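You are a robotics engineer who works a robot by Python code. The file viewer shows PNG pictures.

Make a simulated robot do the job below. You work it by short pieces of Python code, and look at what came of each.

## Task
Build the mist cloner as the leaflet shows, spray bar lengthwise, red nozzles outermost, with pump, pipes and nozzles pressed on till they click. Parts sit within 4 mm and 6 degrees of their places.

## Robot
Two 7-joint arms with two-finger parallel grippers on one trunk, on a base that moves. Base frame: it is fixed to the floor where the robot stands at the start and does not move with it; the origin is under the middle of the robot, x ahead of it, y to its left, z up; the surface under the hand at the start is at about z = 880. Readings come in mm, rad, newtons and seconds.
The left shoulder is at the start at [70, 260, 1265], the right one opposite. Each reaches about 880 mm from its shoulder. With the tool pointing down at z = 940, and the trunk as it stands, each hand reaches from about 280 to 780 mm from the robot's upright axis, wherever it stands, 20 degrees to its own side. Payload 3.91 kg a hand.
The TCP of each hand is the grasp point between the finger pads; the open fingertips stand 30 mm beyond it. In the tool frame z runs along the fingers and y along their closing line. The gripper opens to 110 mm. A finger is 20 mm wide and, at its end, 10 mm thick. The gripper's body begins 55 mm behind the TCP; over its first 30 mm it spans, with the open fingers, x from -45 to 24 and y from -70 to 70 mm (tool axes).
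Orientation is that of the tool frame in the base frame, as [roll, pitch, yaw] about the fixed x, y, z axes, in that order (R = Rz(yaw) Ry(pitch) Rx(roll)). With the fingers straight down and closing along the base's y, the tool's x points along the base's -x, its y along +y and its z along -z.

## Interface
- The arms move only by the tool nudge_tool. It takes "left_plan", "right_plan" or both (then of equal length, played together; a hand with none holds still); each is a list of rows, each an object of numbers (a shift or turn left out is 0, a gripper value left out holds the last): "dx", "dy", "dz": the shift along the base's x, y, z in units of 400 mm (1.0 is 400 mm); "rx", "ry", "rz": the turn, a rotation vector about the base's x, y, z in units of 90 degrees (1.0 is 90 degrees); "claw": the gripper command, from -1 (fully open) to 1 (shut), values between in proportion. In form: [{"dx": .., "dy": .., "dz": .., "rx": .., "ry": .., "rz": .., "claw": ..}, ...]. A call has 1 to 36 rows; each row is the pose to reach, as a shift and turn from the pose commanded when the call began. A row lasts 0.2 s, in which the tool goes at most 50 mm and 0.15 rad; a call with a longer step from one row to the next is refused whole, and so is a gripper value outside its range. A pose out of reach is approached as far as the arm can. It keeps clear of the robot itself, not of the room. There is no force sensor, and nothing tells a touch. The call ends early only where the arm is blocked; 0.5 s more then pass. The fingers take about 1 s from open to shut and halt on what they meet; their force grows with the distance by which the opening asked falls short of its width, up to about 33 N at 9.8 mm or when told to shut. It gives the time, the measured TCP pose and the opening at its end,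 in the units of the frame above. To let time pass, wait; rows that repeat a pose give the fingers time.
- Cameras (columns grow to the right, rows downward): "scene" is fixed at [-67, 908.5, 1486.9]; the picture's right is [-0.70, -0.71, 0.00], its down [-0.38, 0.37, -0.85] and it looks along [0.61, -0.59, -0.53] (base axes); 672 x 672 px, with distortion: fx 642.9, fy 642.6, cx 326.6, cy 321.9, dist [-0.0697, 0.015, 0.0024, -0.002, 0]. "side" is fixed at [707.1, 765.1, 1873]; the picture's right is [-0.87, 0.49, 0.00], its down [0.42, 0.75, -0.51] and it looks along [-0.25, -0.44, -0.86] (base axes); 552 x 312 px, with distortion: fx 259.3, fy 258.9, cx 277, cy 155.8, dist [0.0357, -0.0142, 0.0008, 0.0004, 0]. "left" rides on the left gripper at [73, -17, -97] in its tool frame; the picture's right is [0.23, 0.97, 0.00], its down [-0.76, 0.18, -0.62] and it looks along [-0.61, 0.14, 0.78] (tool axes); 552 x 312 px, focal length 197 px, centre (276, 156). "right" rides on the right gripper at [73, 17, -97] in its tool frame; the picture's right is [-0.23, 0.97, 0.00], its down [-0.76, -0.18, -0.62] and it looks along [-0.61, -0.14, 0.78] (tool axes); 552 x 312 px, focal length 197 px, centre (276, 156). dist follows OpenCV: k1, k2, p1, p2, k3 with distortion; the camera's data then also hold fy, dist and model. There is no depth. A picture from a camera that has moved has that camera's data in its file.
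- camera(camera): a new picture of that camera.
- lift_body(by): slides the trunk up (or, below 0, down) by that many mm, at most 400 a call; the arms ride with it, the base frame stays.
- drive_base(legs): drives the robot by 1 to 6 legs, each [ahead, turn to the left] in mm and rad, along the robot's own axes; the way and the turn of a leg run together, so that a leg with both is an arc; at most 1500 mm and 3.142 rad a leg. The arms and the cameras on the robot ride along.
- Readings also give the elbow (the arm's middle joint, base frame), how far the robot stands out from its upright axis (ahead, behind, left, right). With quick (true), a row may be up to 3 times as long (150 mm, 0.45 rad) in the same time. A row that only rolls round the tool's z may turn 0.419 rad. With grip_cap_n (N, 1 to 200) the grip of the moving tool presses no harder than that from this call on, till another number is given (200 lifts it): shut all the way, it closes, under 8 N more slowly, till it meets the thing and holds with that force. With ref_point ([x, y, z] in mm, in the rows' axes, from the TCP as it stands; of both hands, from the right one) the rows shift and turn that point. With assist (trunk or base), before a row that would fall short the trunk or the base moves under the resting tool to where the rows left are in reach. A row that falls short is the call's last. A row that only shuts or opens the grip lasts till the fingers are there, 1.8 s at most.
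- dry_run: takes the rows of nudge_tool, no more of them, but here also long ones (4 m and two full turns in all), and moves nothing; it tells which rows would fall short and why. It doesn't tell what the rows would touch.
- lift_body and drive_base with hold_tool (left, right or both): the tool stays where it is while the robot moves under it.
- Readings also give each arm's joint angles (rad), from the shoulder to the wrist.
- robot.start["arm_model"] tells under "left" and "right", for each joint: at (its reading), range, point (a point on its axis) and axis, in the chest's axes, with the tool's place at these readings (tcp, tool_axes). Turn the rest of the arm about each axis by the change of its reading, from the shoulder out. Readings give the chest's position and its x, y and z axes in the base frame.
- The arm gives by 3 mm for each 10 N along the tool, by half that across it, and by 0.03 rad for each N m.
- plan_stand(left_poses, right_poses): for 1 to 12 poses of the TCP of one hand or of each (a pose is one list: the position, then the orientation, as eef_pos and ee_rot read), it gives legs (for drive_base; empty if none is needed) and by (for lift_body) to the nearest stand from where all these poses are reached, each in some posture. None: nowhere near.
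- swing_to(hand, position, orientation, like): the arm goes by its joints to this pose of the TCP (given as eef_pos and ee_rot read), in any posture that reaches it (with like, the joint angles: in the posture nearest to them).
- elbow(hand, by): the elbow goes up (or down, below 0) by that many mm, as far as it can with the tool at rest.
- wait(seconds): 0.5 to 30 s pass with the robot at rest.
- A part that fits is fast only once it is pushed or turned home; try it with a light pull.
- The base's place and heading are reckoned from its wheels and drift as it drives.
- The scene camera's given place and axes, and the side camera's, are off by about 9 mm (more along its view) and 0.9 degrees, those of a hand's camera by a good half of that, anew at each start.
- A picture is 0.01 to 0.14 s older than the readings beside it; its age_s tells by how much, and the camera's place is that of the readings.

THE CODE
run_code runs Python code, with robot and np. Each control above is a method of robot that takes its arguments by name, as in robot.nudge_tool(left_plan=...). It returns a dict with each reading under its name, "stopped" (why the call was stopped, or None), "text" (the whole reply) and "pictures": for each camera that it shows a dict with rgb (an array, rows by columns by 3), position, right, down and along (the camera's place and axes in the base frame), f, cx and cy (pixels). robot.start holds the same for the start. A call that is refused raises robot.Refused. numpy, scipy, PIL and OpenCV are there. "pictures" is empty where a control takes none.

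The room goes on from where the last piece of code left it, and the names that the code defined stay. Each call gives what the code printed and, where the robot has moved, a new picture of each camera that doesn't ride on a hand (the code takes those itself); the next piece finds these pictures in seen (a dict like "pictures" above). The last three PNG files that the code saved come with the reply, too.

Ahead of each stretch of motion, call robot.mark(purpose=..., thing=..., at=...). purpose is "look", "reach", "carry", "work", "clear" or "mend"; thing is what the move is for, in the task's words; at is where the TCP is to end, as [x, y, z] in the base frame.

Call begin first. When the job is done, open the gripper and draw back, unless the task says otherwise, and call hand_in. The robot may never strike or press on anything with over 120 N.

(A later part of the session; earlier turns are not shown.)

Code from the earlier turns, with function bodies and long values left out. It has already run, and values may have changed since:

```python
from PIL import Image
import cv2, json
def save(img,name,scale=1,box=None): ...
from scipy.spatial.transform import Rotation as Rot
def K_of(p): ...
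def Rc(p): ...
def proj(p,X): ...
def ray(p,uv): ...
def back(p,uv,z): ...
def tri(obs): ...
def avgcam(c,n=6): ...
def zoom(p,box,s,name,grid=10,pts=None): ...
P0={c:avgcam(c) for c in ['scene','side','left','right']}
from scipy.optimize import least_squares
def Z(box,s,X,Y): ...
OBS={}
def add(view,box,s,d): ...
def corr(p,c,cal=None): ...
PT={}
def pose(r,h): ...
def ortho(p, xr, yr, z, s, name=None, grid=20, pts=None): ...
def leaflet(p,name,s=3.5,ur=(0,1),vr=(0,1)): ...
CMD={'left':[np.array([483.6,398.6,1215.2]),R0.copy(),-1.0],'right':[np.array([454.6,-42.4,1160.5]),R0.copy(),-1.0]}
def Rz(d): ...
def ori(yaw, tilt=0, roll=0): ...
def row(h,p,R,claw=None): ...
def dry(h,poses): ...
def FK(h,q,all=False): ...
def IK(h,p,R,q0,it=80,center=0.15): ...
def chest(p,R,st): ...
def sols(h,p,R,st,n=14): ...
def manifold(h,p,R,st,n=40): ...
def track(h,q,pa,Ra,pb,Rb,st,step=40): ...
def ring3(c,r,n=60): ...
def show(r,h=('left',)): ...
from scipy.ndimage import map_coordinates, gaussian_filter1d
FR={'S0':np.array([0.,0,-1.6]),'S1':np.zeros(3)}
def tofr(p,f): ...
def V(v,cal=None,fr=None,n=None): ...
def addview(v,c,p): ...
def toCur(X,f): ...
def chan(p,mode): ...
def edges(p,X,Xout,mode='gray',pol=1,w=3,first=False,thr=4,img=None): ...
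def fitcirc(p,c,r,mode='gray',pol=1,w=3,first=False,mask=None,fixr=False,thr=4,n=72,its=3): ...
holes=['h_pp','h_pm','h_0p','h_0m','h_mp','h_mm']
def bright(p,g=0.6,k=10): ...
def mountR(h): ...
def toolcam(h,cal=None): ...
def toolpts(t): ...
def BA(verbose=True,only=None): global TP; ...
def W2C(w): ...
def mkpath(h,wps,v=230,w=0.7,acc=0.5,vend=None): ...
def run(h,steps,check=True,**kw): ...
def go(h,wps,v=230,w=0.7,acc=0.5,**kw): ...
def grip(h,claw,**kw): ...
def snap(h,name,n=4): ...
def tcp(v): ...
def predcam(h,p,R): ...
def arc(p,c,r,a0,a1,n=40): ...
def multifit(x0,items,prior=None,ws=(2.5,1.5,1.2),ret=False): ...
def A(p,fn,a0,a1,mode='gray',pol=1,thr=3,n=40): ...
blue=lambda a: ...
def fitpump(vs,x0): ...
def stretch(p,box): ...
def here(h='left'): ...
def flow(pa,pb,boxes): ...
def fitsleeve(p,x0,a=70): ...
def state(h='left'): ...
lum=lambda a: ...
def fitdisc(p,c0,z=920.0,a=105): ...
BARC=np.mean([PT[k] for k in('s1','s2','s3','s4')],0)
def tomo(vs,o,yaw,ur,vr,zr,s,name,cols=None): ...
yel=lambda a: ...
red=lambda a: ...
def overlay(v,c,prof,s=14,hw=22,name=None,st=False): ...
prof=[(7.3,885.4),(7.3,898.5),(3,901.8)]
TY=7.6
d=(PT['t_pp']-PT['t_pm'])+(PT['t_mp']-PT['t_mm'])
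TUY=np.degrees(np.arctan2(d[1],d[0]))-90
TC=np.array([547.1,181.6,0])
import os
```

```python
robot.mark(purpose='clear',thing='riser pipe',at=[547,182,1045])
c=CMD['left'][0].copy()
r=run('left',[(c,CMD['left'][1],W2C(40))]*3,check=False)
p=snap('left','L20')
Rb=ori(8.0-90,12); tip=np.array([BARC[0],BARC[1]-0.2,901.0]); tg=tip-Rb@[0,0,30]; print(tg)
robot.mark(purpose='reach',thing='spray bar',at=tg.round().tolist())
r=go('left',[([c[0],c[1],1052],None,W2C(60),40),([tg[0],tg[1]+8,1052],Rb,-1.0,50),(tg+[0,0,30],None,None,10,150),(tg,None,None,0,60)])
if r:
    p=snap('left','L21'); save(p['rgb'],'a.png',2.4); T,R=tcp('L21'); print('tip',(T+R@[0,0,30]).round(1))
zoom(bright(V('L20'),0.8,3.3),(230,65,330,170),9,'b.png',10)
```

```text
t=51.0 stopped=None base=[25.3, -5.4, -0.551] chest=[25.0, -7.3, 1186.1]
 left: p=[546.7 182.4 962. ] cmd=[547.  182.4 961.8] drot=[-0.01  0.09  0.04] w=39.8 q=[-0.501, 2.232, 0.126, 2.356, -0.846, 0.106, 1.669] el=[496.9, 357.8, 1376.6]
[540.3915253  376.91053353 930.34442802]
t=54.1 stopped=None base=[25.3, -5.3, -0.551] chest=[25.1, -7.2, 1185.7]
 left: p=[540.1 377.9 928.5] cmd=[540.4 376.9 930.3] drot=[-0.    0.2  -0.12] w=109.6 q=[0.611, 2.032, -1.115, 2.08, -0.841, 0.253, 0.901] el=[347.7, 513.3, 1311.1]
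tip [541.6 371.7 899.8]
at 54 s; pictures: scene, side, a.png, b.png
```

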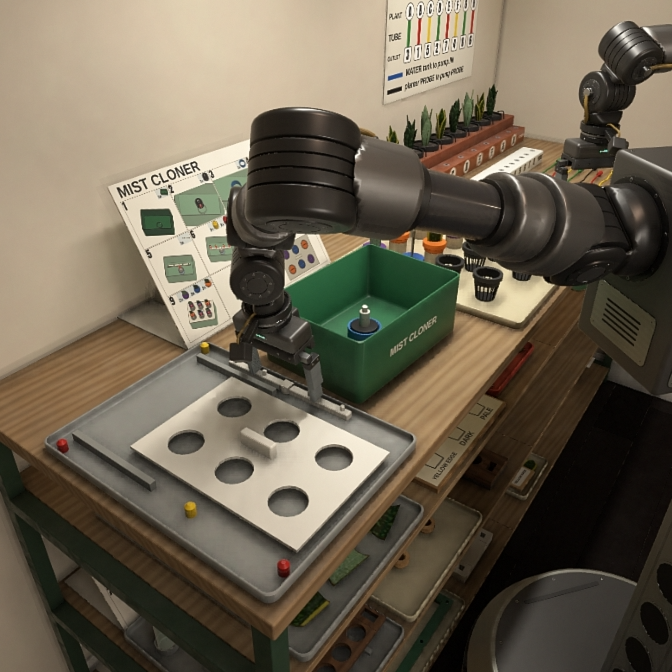

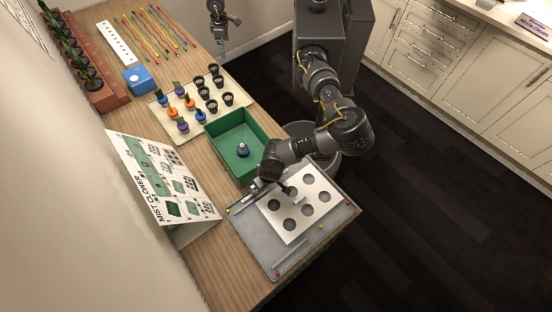

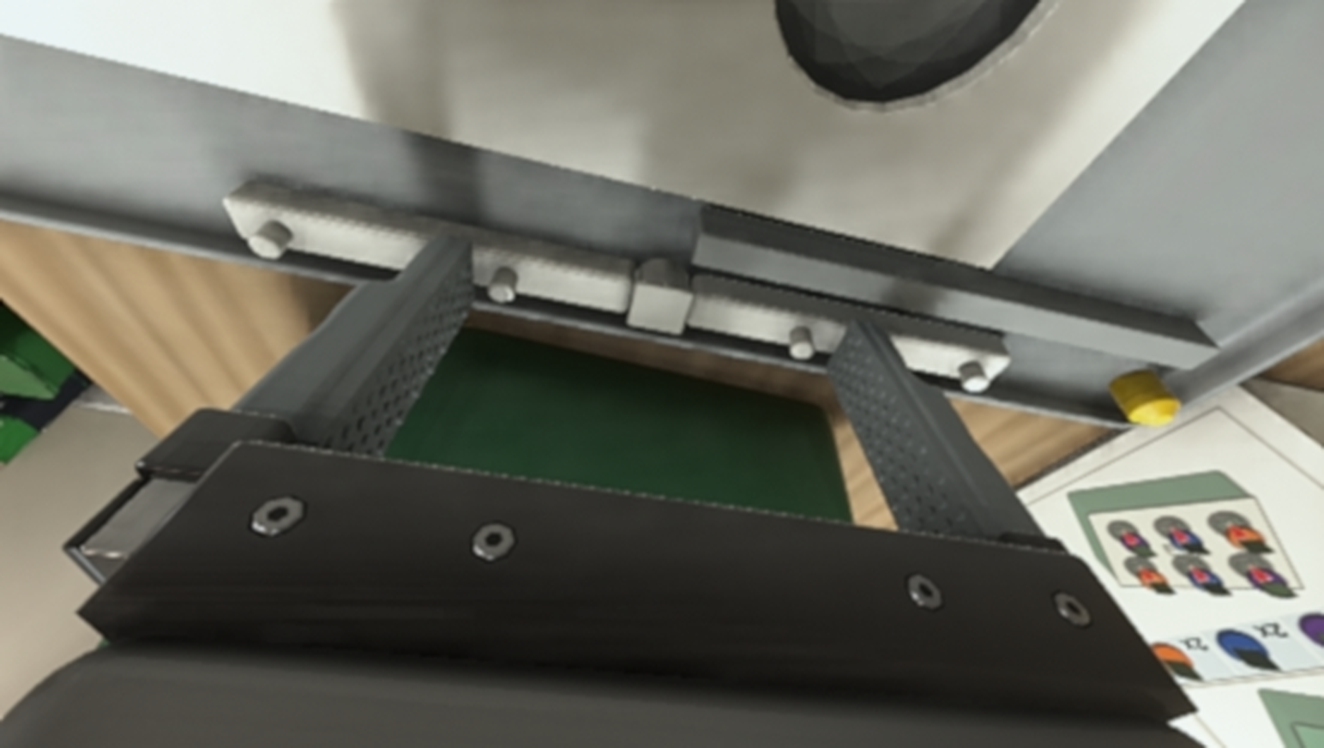

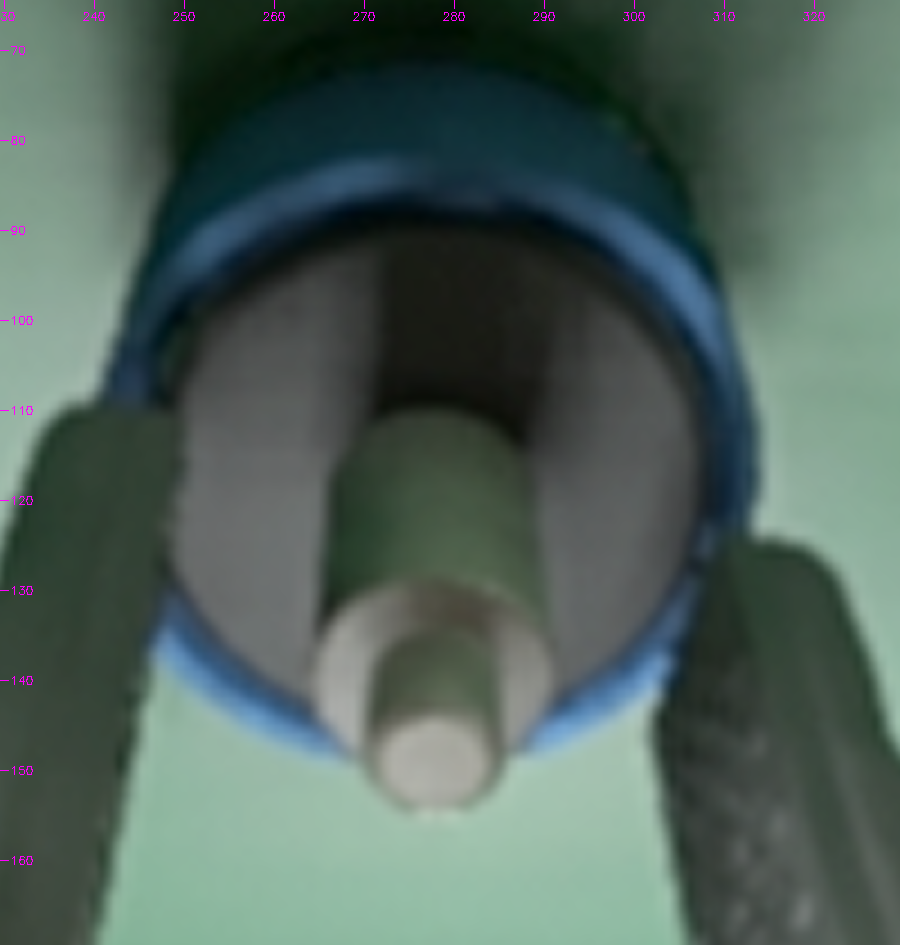

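```python
p=V('L21')
for k in('s1','s2','s3','s4'):
    o=multifit([*PT[k][:2],2.7,904.3],[A(p,lambda x:(x[0],x[1],x[3],x[2]),-180,180,'gray',-1,2)],prior=[3,3,.3,.001],ws=(2,1.2,1)); print(k,o[0].round(1),(o[0][:2]-PT[k][:2]).round(1))
Q=Rz(8.0); B0=np.array([BARC[0],BARC[1],0])
pts=[B0+Q@[u,v,z] for u in(-115,-60,-9,9,60,115) for v,z in((7.4,895.5),(-7.4,895.5),(7.4,885.4))]+[B0+Q@[u,v,899.5] for u in(-9,9) for v in(-9,9)]+[PT[k] for k in('s1','s2','s3','s4')]
zoom(p,(85,65,300,150),6.5,'a.png',10,pts=proj(p,pts)); zoom(p,(250,90,500,185),5.6,'b.png',10,pts=proj(p,pts))
```

```text
s1 [644.8 384.1   3.  904.3] [ 0.2 -1.7]
s2 [584.2 376.4   3.6 904.3] [-2.1 -0.6]
s3 [495.9 364.    3.3 904.3] [-0.7 -0.5]
s4 [436.6 355.8   3.5 904.3] [-0.8 -0.6]
at 54 s; pictures: a.png, b.png
```

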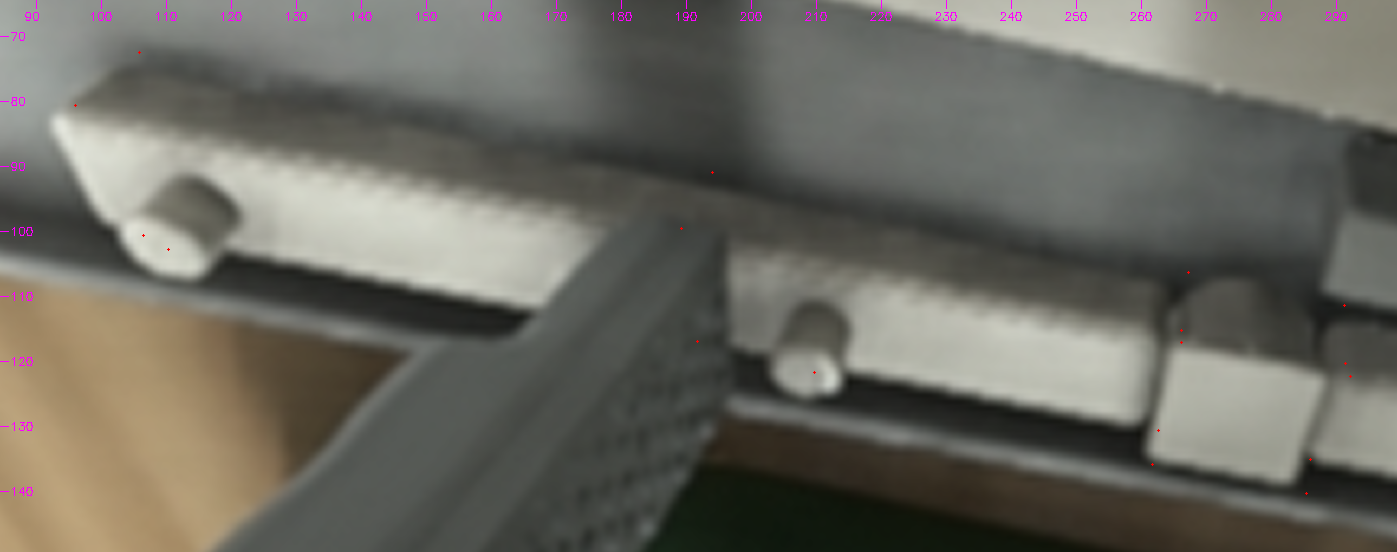

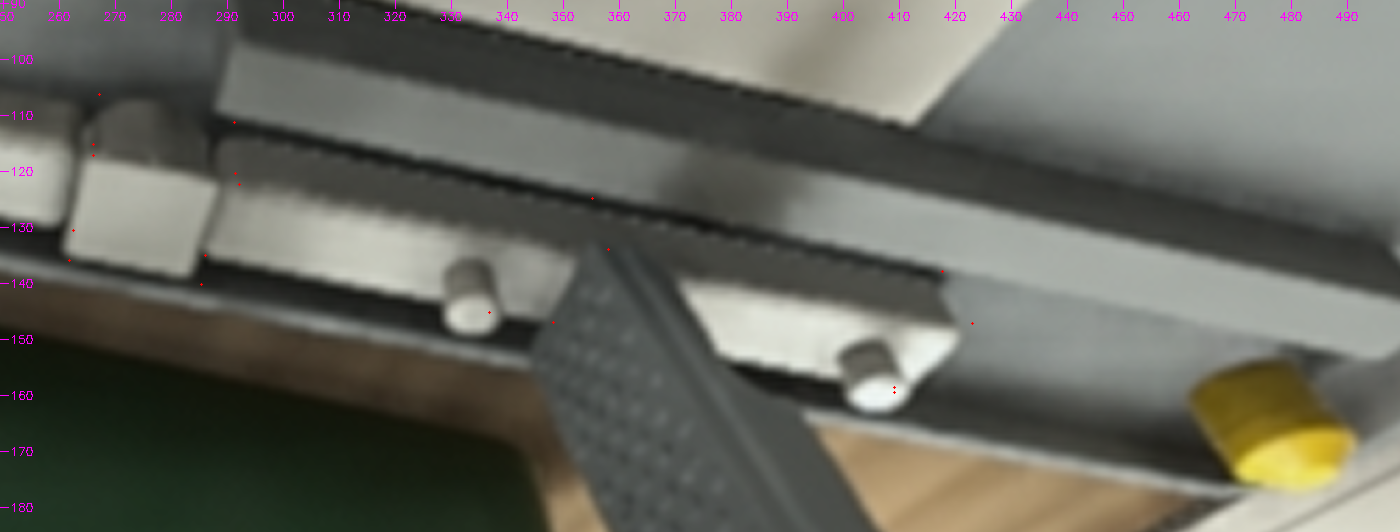

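```python
add('L21',(85,65),6.5,dict(s4=(158,249),s3=(805,372)))
add('L21',(250,90),5.6,dict(s2=(470,315),s1=(875,392),lid_pm=(914,125)))
c=CMD['left'][0].copy()
r=go('left',[(c+[-1.2,-1.1,-2.7],None,W2C(104))],v=15)
r=grip('left',1.0)
p=snap('left','L22'); T,R=tcp('L22'); print('tip',(T+R@[0,0,30]).round(1))
zoom(p,(85,65,470,185),3.6,'a.png',20)
```

```text
t=55.1 stopped=None base=[25.4, -5.4, -0.551] chest=[24.7, -7.4, 1185.7]
 left: p=[540.  376.4 929.9] cmd=[539.2 375.8 927.6] drot=[ 0.25  0.07 -0.15] w=102.9 q=[0.611, 2.033, -1.115, 2.089, -0.84, 0.246, 0.904] el=[347.7, 513.3, 1311.1]
t=56.0 stopped=None base=[25.3, -5.3, -0.551] chest=[24.6, -7.6, 1185.7]
 left: p=[539.7 376.5 930. ] cmd=[539.2 375.8 927.6] drot=[-0.08 -0.1  -0.06] w=95.4 q=[0.613, 2.033, -1.121, 2.087, -0.834, 0.25, 0.901] el=[343.2, 517.5, 1312.3]
tip [540.7 370.6 900.8]
at 56 s; pictures: scene, side, a.png
```

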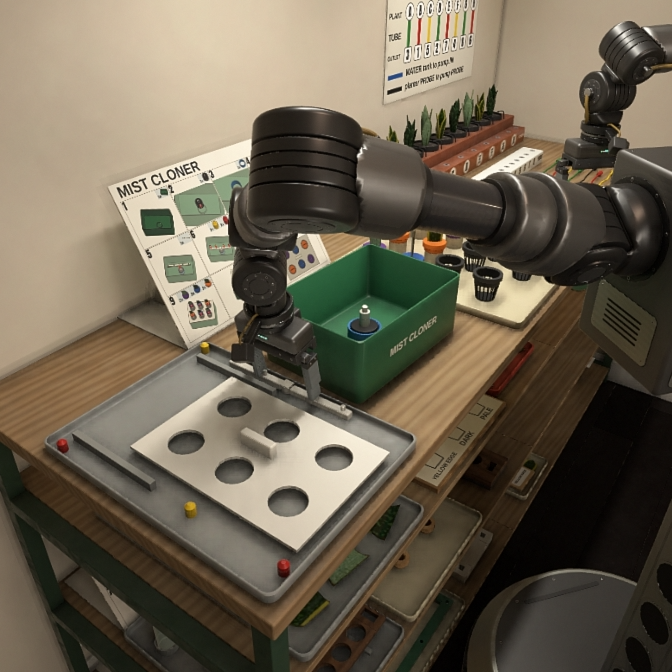

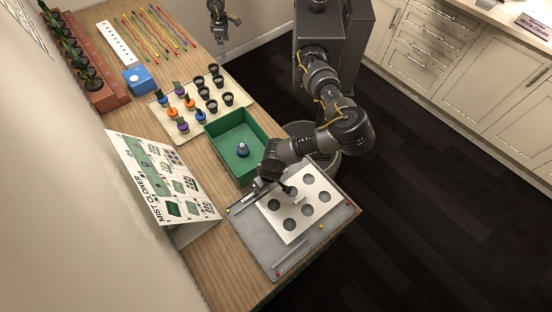

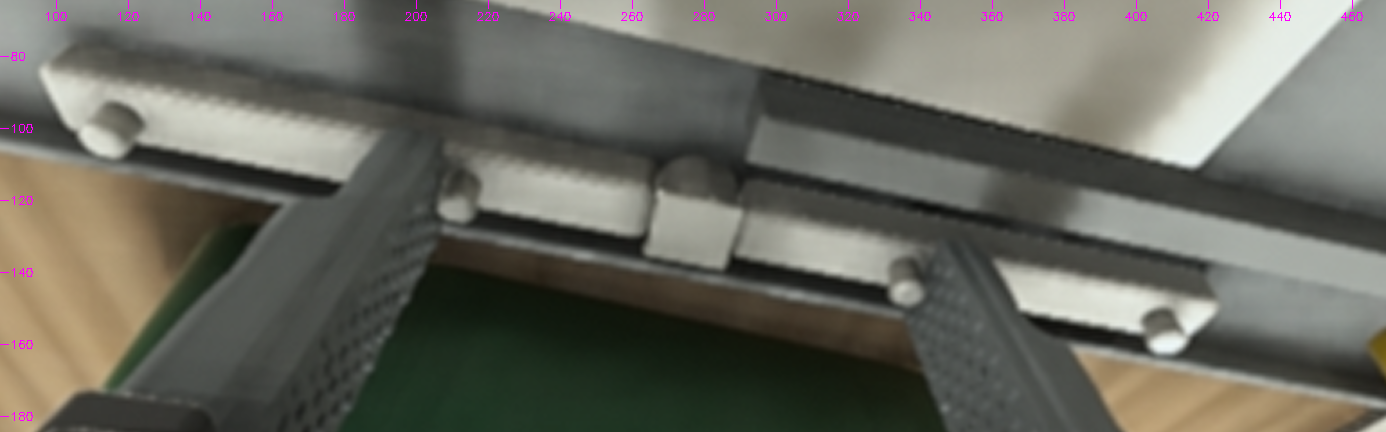

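```python
def relmove(va,vb,boxes,zs):
    pa,pb=V(va),V(vb); fl=flow(pa,pb,boxes); X=[];U=[]
    for b,z,f in zip(boxes,zs,fl):
        u=np.array([(b[0]+b[2])/2,(b[1]+b[3])/2]); X.append(back(pa,u,z)); U.append(u+f[:2])
    def res(x):
        q=dict(pa); q['position']=pa['position']+x[:3]; Q=Rot.from_rotvec(x[3:]).as_matrix()
        for k in('right','down','along'): q[k]=Q@pa[k]
        return np.r_[((proj(q,X)-np.array(U))/0.15).ravel(),x[3:]/0.004]
    s=least_squares(res,np.zeros(6),x_scale=[1,1,1,.01,.01,.01]); return s.x,fl,s.fun.round(1)
print(relmove('L21','L22',[(318,10,380,52),(380,10,440,52),(400,112,430,130),(284,88,305,105),(460,148,500,182),(490,130,520,158),(460,205,540,250),(0,5,40,30),(0,70,40,100)],[899,899,899,897,895,896,920,899,896]))
sc=robot.camera(camera='scene')['pictures']['scene']
print('tub shift in scene',flow(P0['scene'],sc,[(430,262,465,300),(345,380,380,408),(380,310,445,362)]))
zoom(sc,(225,295,365,425),8,'a.png',10)
p=V('L22'); zoom(stretch(p,(180,85,370,165)),(180,85,370,165),7.2,'b.png',10)
```

```text
(array([-1.64199514,  0.50284623, -2.83333717, -0.01928924, -0.00562464, -0.00020392]), [(5.84, -0.07, 0.996), (5.62, -0.23, 0.994), (4.15, -0.22, 0.998), (3.78, -0.08, 0.993), (2.94, -0.44, 0.998), (3.34, -0.54, 0.995), (2.62, -0.55, 0.983), (-5.14, -2.11, 0.999), (1.59, 0.13, 0.999)], array([ -5.8,  -4.1,   6.7,  -2.9,  -0.6,   2.2,  -7.2,   0. ,   2.1,   0.5,   7.1,   3.4,  -7.7,  -3.3,  15.6,   7.2, -17.4,  -3.5,  -4.8,  -1.4,  -0.1]))
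tub shift in scene [(0.1, 0.05, 0.999), (0.62, 0.06, 0.963), (0.17, 0.19, 0.988)]
at 56 s; pictures: a.png, b.png
```

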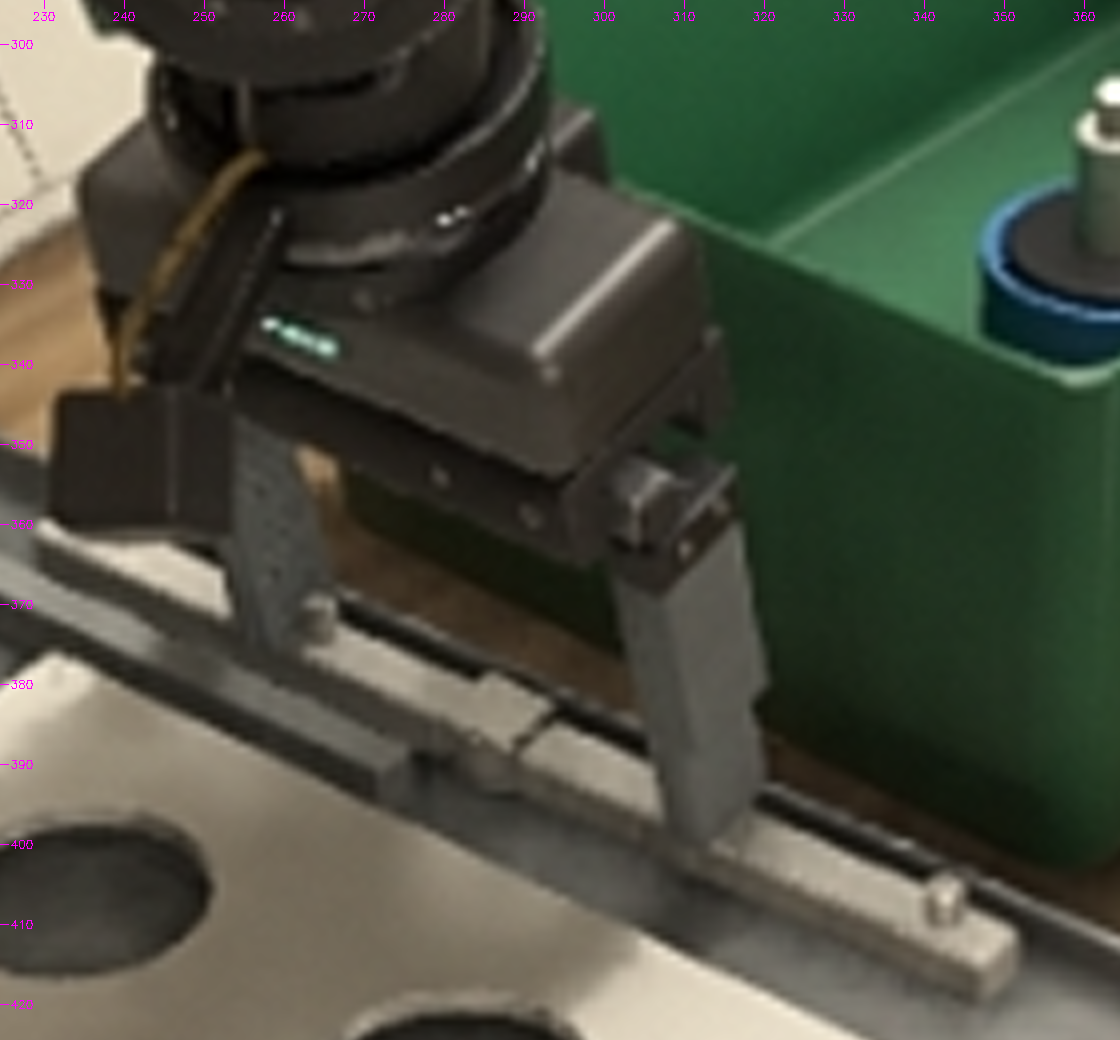

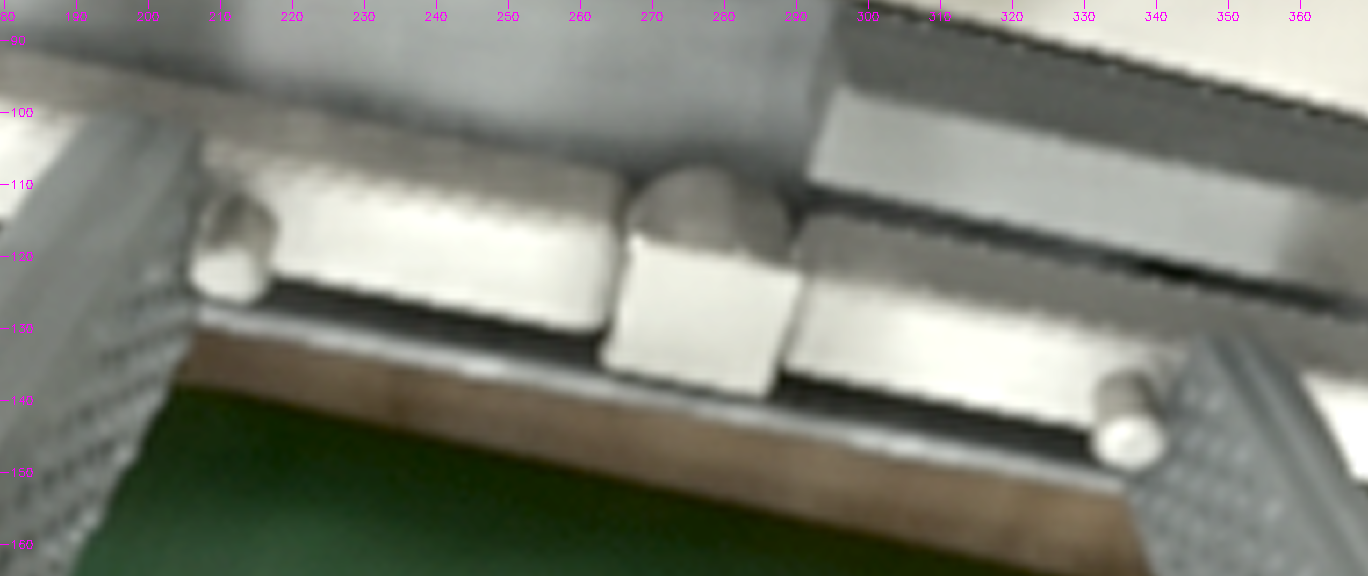

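```python
def spigpx(p,guess,rr=2.9):
    out=[]
    for X in guess:
        o=multifit([X[0],X[1],rr,X[2]],[A(p,lambda x:(x[0],x[1],x[3],x[2]),-180,180,'gray',-1,2)],prior=[3,3,.15,.001],ws=(2,1.2,1))[0]; out.append(proj(p,[o[0],o[1],o[3]])[0])
    return np.array(out)
US=np.array([105,45,-45,-105.])
def barline(uv):
    tc=toolcam('left')
    f=lambda x:(proj(tc,np.c_[x[0]+x[3]*US,x[1]+US,x[2]+x[4]*US])-uv).ravel()
    s=least_squares(f,[0,0,25,0,0]); return s.x,s.fun.round(2)
u22=np.array([Z((85,65),3.6,1167,340),Z((180,85),7.2,1130,440),Z((180,85),7.2,231,272),Z((85,65),3.6,103,135)])
print(barline(u22))
print(barline(np.array([OBS[('L21',k)] for k in('s1','s2','s3','s4')])))
p=V('L22'); zoom(p,(90,70,140,115),12,'a.png',10,pts=u22); zoom(p,(385,135,435,180),12,'b.png',10,pts=u22)
```

```text
(array([-2.17914471,  0.32404683, 26.96019349, -0.00259114,  0.00116637]), array([-0.22,  0.34,  0.34, -0.09, -0.11, -0.82, -0.01,  0.57]))
(array([-2.68806615, -1.81656806, 26.65191588, -0.00373528,  0.00354927]), array([-0.19, -0.02,  0.39,  0.02, -0.33,  0.  ,  0.12, -0.01]))
at 56 s; pictures: a.png, b.png
```

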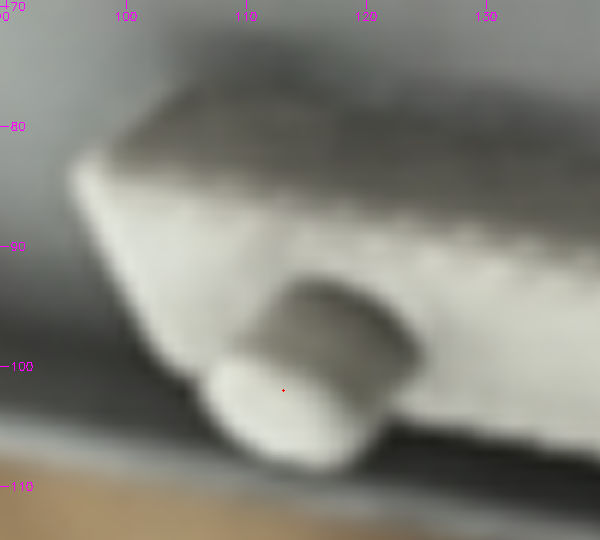

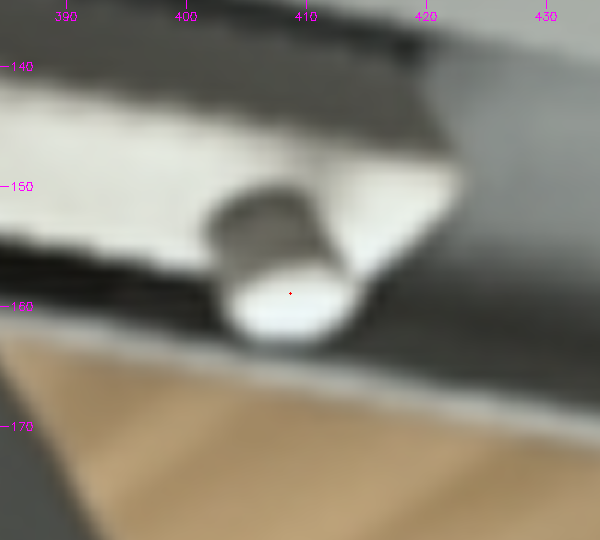

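```python
c=CMD['left'][0].copy(); Rc0=CMD['left'][1]
r=run('left',[(c,Rc0,W2C(101)),(c+[0,-0.3,-1.5],Rc0,W2C(101)),(c+[0,-0.5,-3],Rc0,W2C(101)),(c+[0,-0.5,-3],Rc0,W2C(101))],check=False)
p=snap('left','L23'); T,R=tcp('L23'); print('tip',(T+R@[0,0,30]).round(1))
def spig_in(p):
    fl=flow(V('L22'),p,[(int(u-7),int(v-7),int(u+8),int(v+6)) for u,v in u22]); return u22+np.array([f[:2] for f in fl])
u22=np.array([Z((385,135),12,288,304),Z((180,85),7.2,1130,442),Z((180,85),7.2,231,277),Z((90,70),12,278,412)])
print(barline(u22)); u=spig_in(p); print(u.round(1),barline(u))
zoom(p,(85,65,470,185),3.6,'a.png',20,pts=u)
```

```text
t=57.5 stopped=None base=[25.3, -5.3, -0.551] chest=[24.0, -7.9, 1186.0]
 left: p=[539.8 376.5 929.8] cmd=[539.2 375.3 924.6] drot=[-0.03 -0.04 -0.19] w=100.3 q=[0.611, 2.032, -1.121, 2.084, -0.834, 0.248, 0.899] el=[343.0, 513.3, 1309.6]
tip [540.8 370.7 900.6]
(array([-2.65259572,  0.39559362, 26.53052098, -0.00116832,  0.00411901]), array([-0.15, -0.12,  0.3 ,  0.33, -0.23, -0.38,  0.08,  0.17]))
[[406.4 159.7]
 [334.  146. ]
 [209.4 123.2]
 [110.1 104.3]] (array([-3.18113664, -1.10590208, 26.5813616 , -0.00048871,  0.00599101]), array([-0.26, -0.11,  0.53,  0.3 , -0.42, -0.34,  0.15,  0.15]))
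at 57 s; pictures: scene, side, a.png
```

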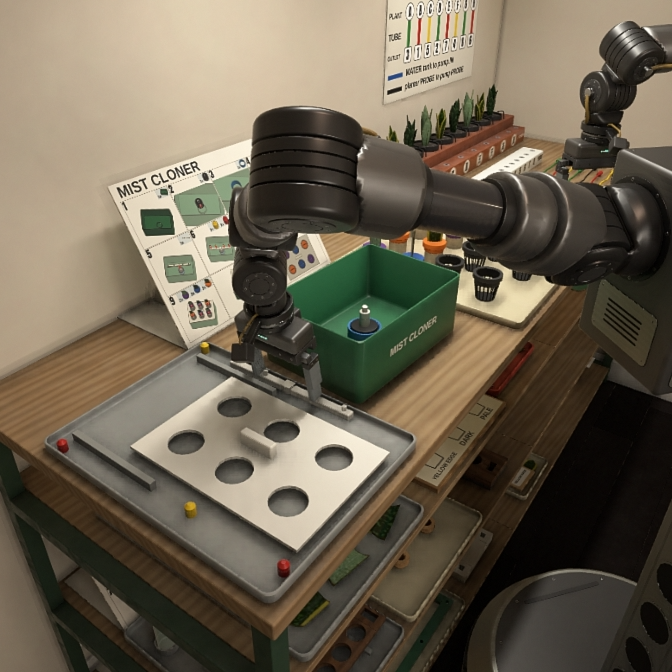

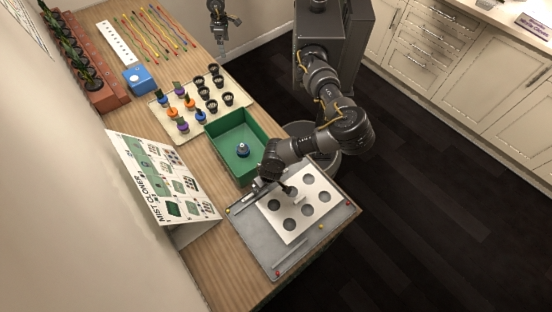

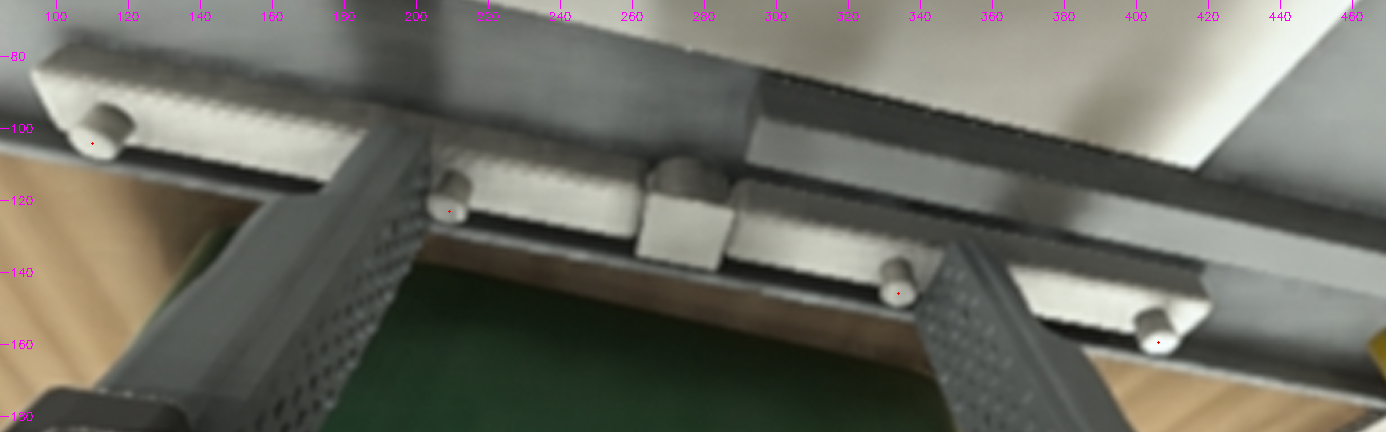

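```python
c=CMD['left'][0].copy(); Rc0=CMD['left'][1]
r=run('left',[(c+[0,0,2],Rc0,W2C(101)),(c+[0,0,4],Rc0,W2C(101)),(c+[0,0,4],Rc0,1.0)],check=False)
p=snap('left','L24'); T,R=tcp('L24'); print('tip',(T+R@[0,0,30]).round(1))
u24=spig_in(p); bl,f=barline(u24); print(bl,f)
top=T+R@bl[:3]; print('spigot-top centre in world',top.round(1))
# socket: bottom arc of the round boss
x,info=multifit([top[0],top[1],8.7,885.5],[A(p,lambda x:(x[0],x[1],x[3],x[2]),-55,55,'gray',-1,1)],prior=[3,3,.2,.01],ws=(2,1.2,1)); print(x.round(1),info)
zoom(stretch(p,(250,95,305,145)),(245,90,310,150),14,'a.png',10,pts=proj(p,np.r_[ring3((x[0],x[1],x[3]),x[2],24),[top+Rz(8)@[u,v,899.6-top[2]] for u in(-8.7,8.7) for v in(-8.7,8.7)]]))
```

```text
t=58.8 stopped=None base=[25.3, -5.3, -0.551] chest=[25.1, -7.0, 1185.0]
 left: p=[538.9 374.7 929.1] cmd=[539.2 375.3 928.6] drot=[-0.14 -0.05 -0.19] w=95.5 q=[0.613, 2.035, -1.122, 2.093, -0.833, 0.248, 0.902] el=[345.0, 513.1, 1311.0]
tip [540.1 369.4 900.3]
[-3.13986877  0.56761712 26.53619859 -0.00198535  0.00715675] [-0.22 -0.12  0.43  0.37 -0.32 -0.49  0.11  0.24]
spigot-top centre in world [541.  367.2 904.4]
[540.6 367.1   8.7 885.5] [(28, -0.0)]
at 59 s; pictures: scene, side, a.png
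```

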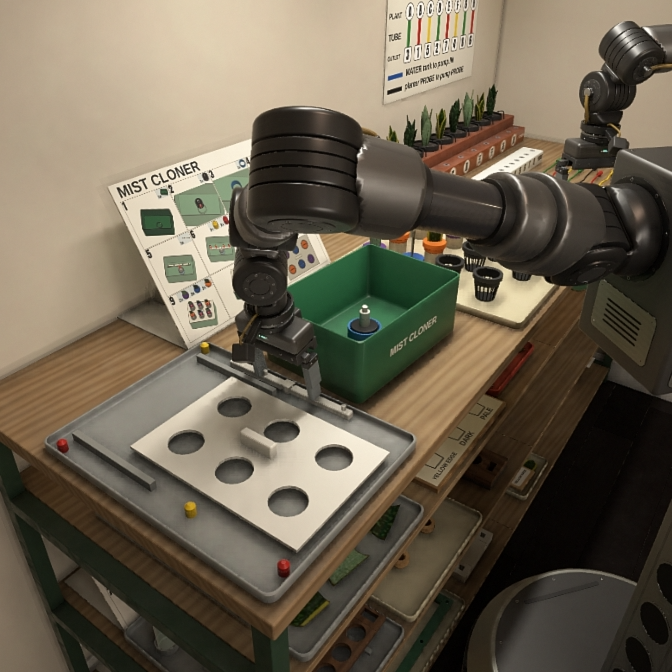

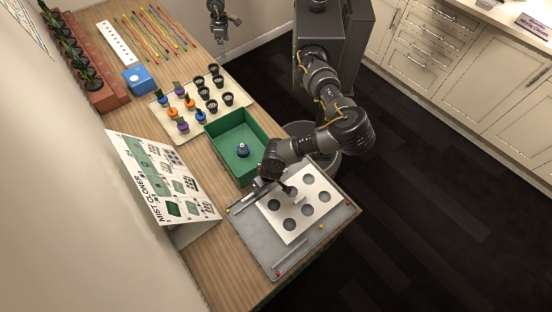

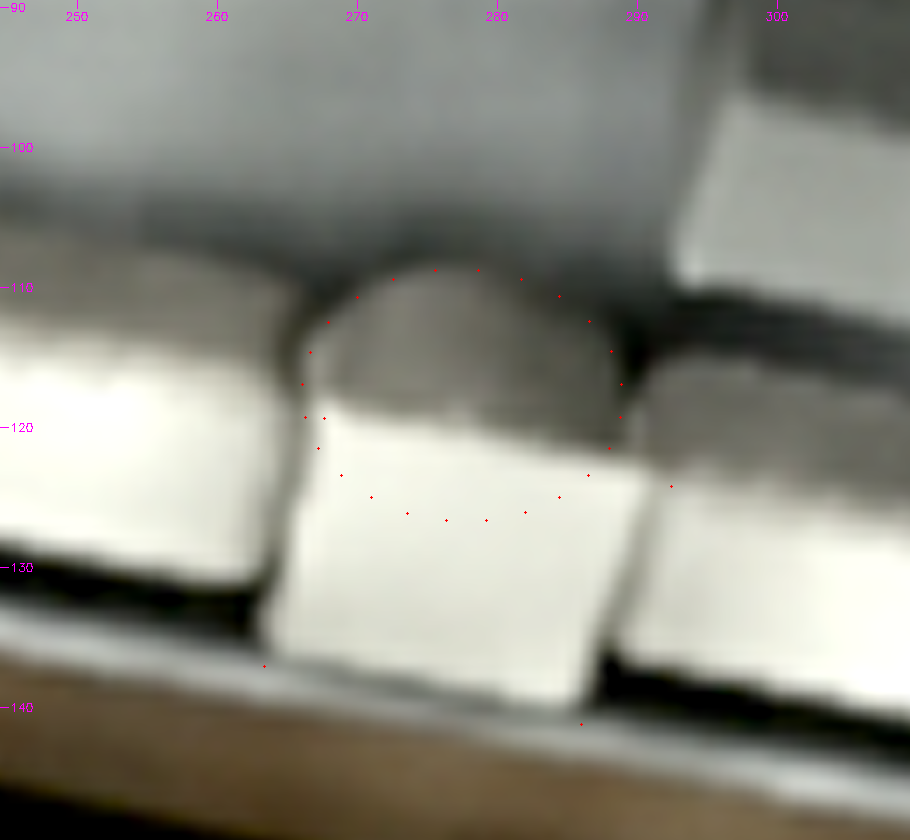

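```python
held=R.T@(np.array([540.75,367.15,885.5])-T); print(held.round(2))
RIS=np.array([547.1,181.7])
Rt=ori(4.3-180,12); tg=np.r_[RIS,976]-Rt@held
robot.mark(purpose='carry',thing='spray bar',at=(tg-[0,0,30]).round().tolist())
c=CMD['left'][0].copy()
r=go('left',[(c+[0,1.5,20],None,None,8,70),([c[0],c[1]+4,1075],None,None,20),([c[0]+8,c[1]-30,1085],ori(-92,12),None,20),([tg[0],tg[1],1085],Rt,None,25),(tg+[0,0,20],None,None,10,120),(tg,None,None,0,50)])
if r:
    p=snap('left','L25'); T,R=tcp('L25'); print('socket',(T+R@held).round(1))
    save(p['rgb'],'a.png',2.4)
    zoom(p,(235,60,320,150),10,'b.png',10,pts=proj(p,np.r_[ring3((*RIS,955.8),3.8,16),ring3((*RIS,945.8),8.7,24),ring3((*RIS,920),22.3),ring3(T+R@held,8.7,24)]))
    print(barline(spig_in(p)))
```

```text
[ 0.82  0.34 44.97]
t=63.7 stopped=None base=[25.4, -5.3, -0.551] chest=[25.5, -6.9, 1185.4]
 left: p=[ 555.7  181.5 1018.3] cmd=[ 555.6  182.7 1020.2] drot=[ 0.14  0.04 -0.21] w=95.5 q=[-0.396, 2.307, 0.098, 2.185, -0.867, 0.539, -0.024] el=[474.5, 351.4, 1413.5]
socket [547.2 180.3 975. ]
(array([-3.38062165,  0.36795301, 26.83408428, -0.00113423,  0.0036257 ]), array([-0.48,  0.25,  0.89, -0.01, -0.6 , -0.75,  0.18,  0.5 ]))
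at 64 s; pictures: scene, side, a.png, b.png
```

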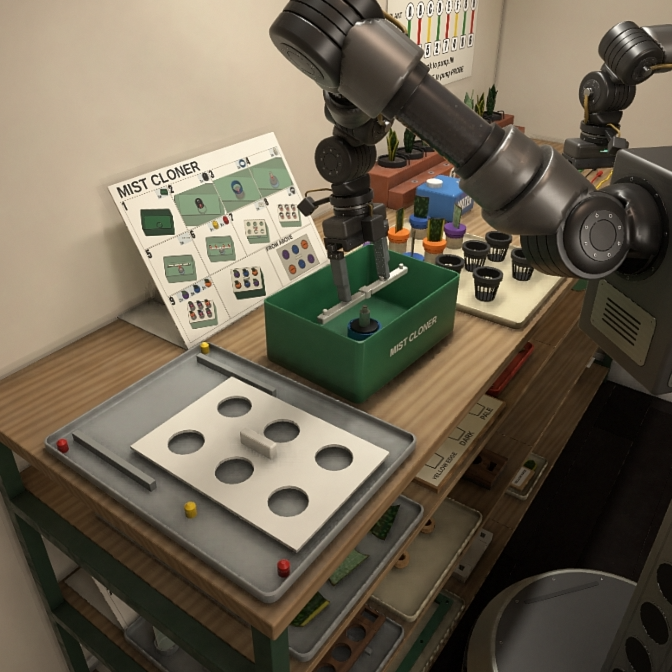

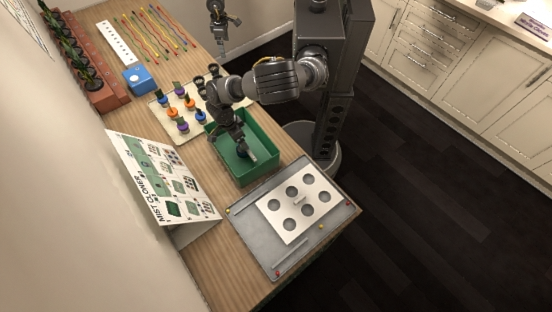

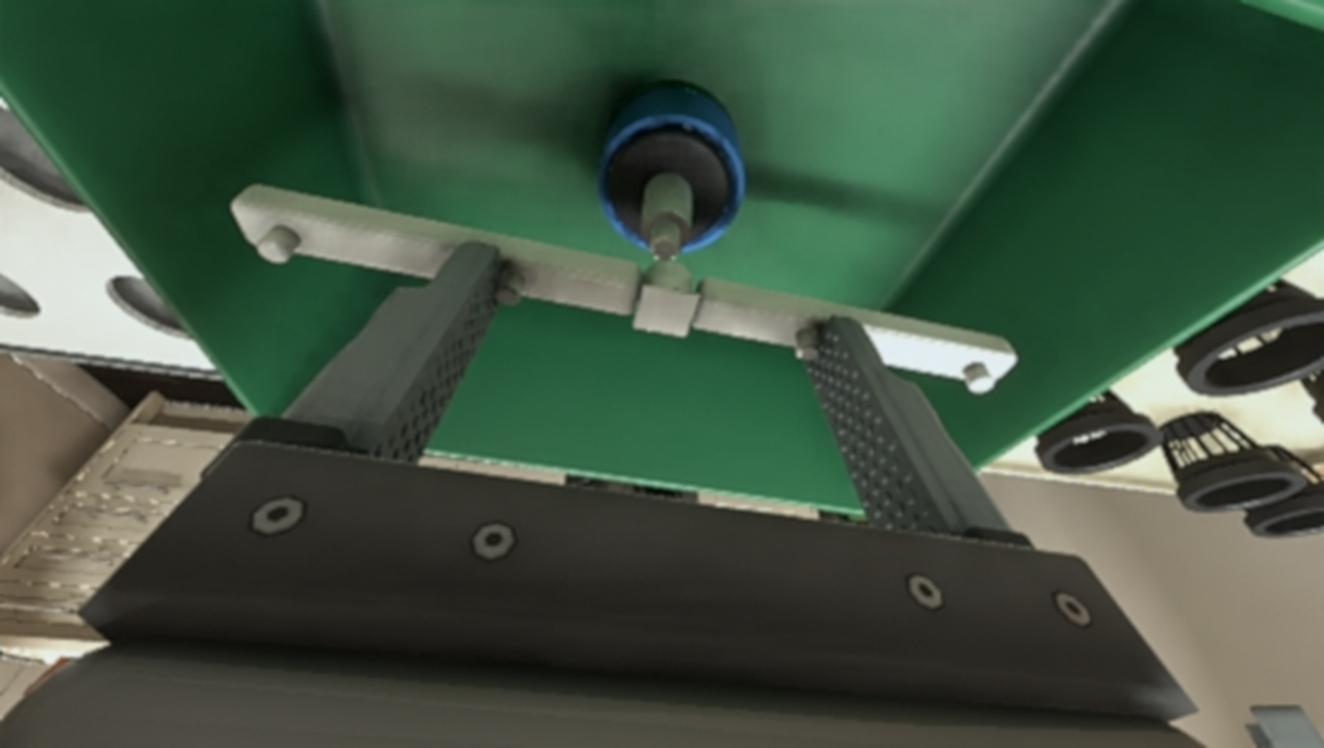

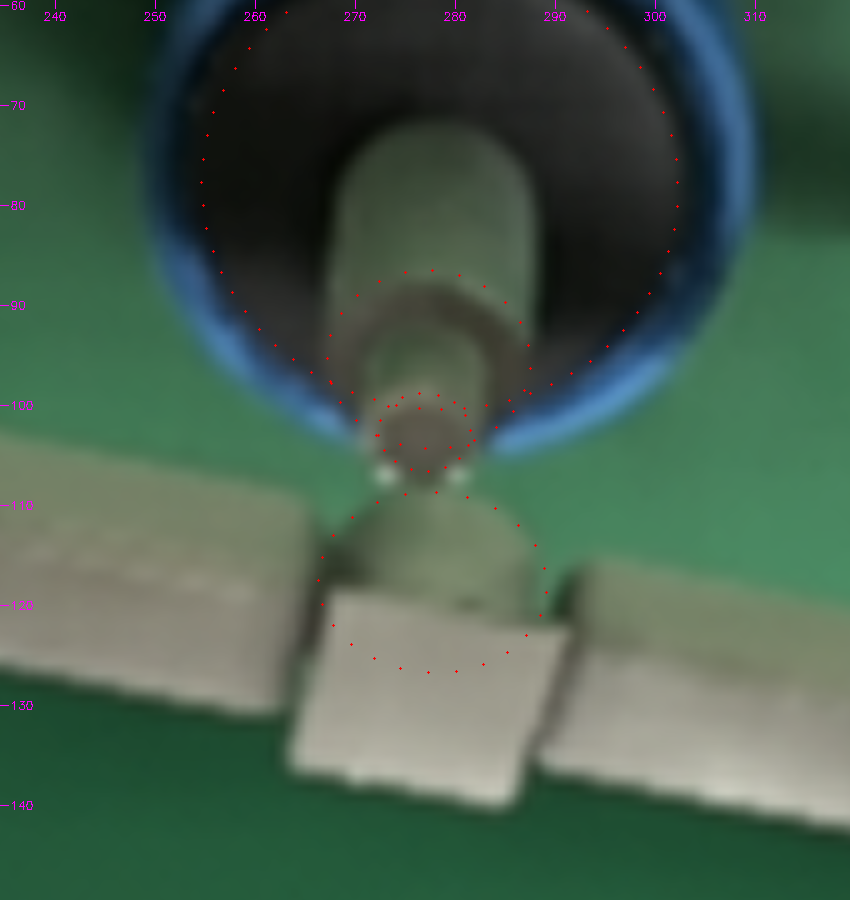

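```python
p=V('L25'); T,R=tcp('L25'); cur=T+R@held
sp=back(p,Z((235,60),10,421,442),955.8); print(sp.round(2))
def fitriser(p,c0):
    return multifit([*c0,8.7,920.7],[A(p,lambda x:(x[0],x[1],x[3],x[2]),-75,75,'gray',-1,1)],prior=[3,3,.3,.001],ws=(2,1.2,1))
def fitslv(p,c0):
    return multifit([*c0,28.5,915.5],[A(p,lambda x:(x[0],x[1],x[3],x[2]),60,120,blue,-1,2),A(p,lambda x:(x[0],x[1],x[3],x[2]),-120,-60,blue,-1,2),A(p,lambda x:(x[0],x[1],x[3],x[2]),-50,50,lambda a:a[...,2],-1,2)],prior=[3,3,.3,.001],ws=(2,1.2,1))
xr,_=fitriser(p,RIS); xs_,_=fitslv(p,RIS); print(xr.round(2),xs_.round(2),cur.round(2))
tgt=0.5*(sp[:2]+xr[:2]); dR=tgt-xr[:2]
d=np.r_[tgt-cur[:2],958.5-cur[2]]; d[1]-=0.5; print(d.round(2))
r=go('left',[(CMD['left'][0]+d,None,None)],v=40)
p=snap('left','L26'); T,R=tcp('L26'); cur=T+R@held; xr2,_=fitriser(p,tgt); xs2,_=fitslv(p,tgt); print(xr2.round(2),xs2.round(2),'target',(xr2[:2]+dR).round(2),'socket',cur.round(2))
zoom(p,(235,60,320,150),10,'b.png',10,pts=proj(p,np.r_[ring3((*(xr2[:2]+dR),945.8),8.7,24),ring3((*xr2[:2],920.7),8.7,24)]))
```

```text
[546.15 181.7  955.8 ]
[546.31 181.81   9.29 920.7 ] [545.27 180.67  29.49 915.5 ] [547.16 180.3  974.99]
[ -0.93   0.95 -16.49]
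t=65.0 stopped=None base=[25.4, -5.3, -0.551] chest=[25.8, -6.3, 1184.9]
 left: p=[ 555.3  184.3 1004. ] cmd=[ 554.7  183.6 1003.7] drot=[ 0.14  0.1  -0.21] w=95.5 q=[-0.431, 2.292, 0.094, 2.185, -0.855, 0.501, -0.03] el=[483.6, 350.3, 1402.1]
[545.46 182.04   9.3  920.7 ] [544.37 181.14  29.43 915.5 ] target [545.38 181.99] socket [546.86 183.   960.3 ]
at 65 s; pictures: scene, side, b.png
```

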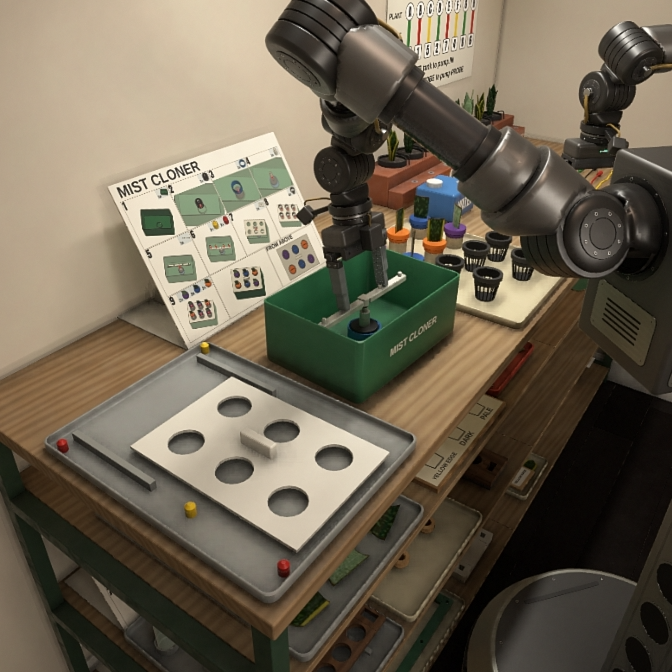

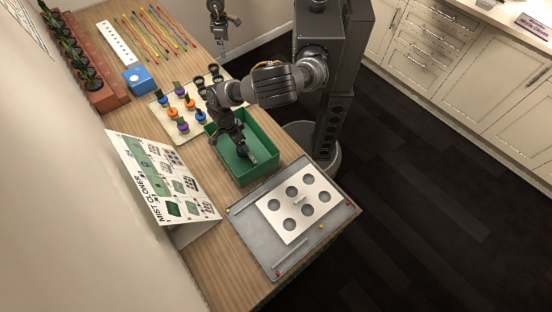

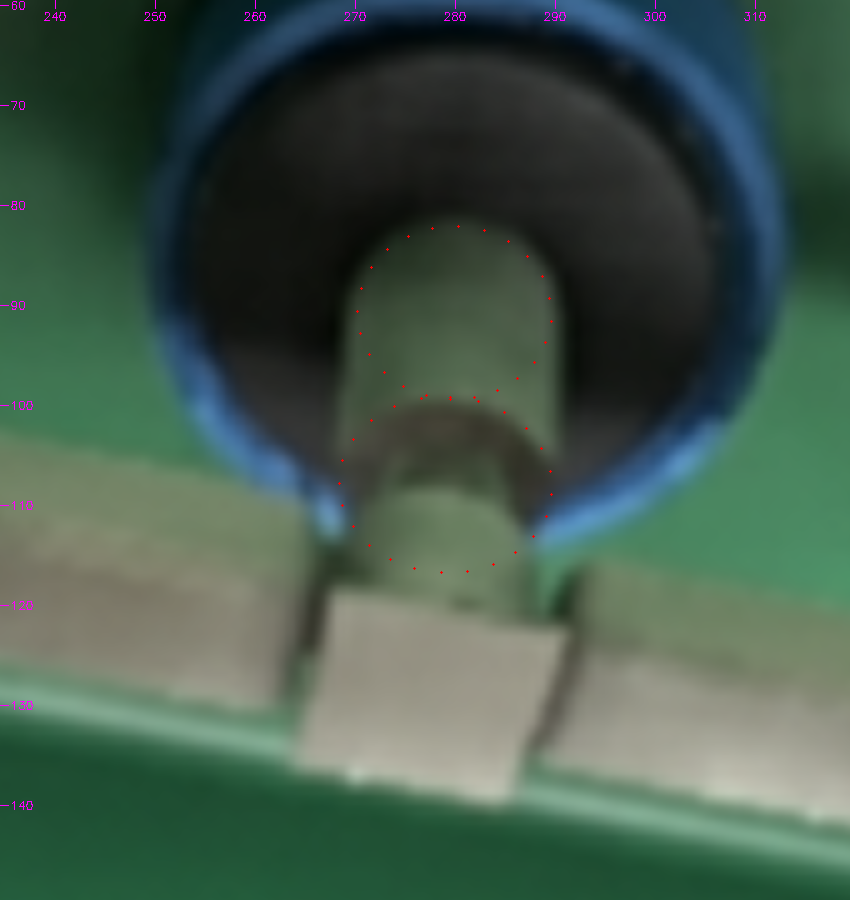

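```python
def fixedcam(c,n=8):
    return tofr(corr(avgcam(c,n),c),FR['S0'])
ps=fixedcam('scene',12)
print(proj(ps,[[547,181.8,z] for z in(925,935,945,956,960,970)]).round(2))
o=zoom(stretch(ps,(350,285,382,328)),(345,280,387,330),20,'a.png',5,pts=proj(ps,np.r_[ring3((547,181.8,945.8),8.7,24),ring3((547,181.8,920.7),8.7,24),ring3(cur,8.7,24)]))
```

```text
[[364.59 321.59]
 [364.79 316.56]
 [364.98 311.48]
 [365.19 305.85]
 [365.27 303.78]
 [365.47 298.58]]
at 65 s; pictures: a.png
```

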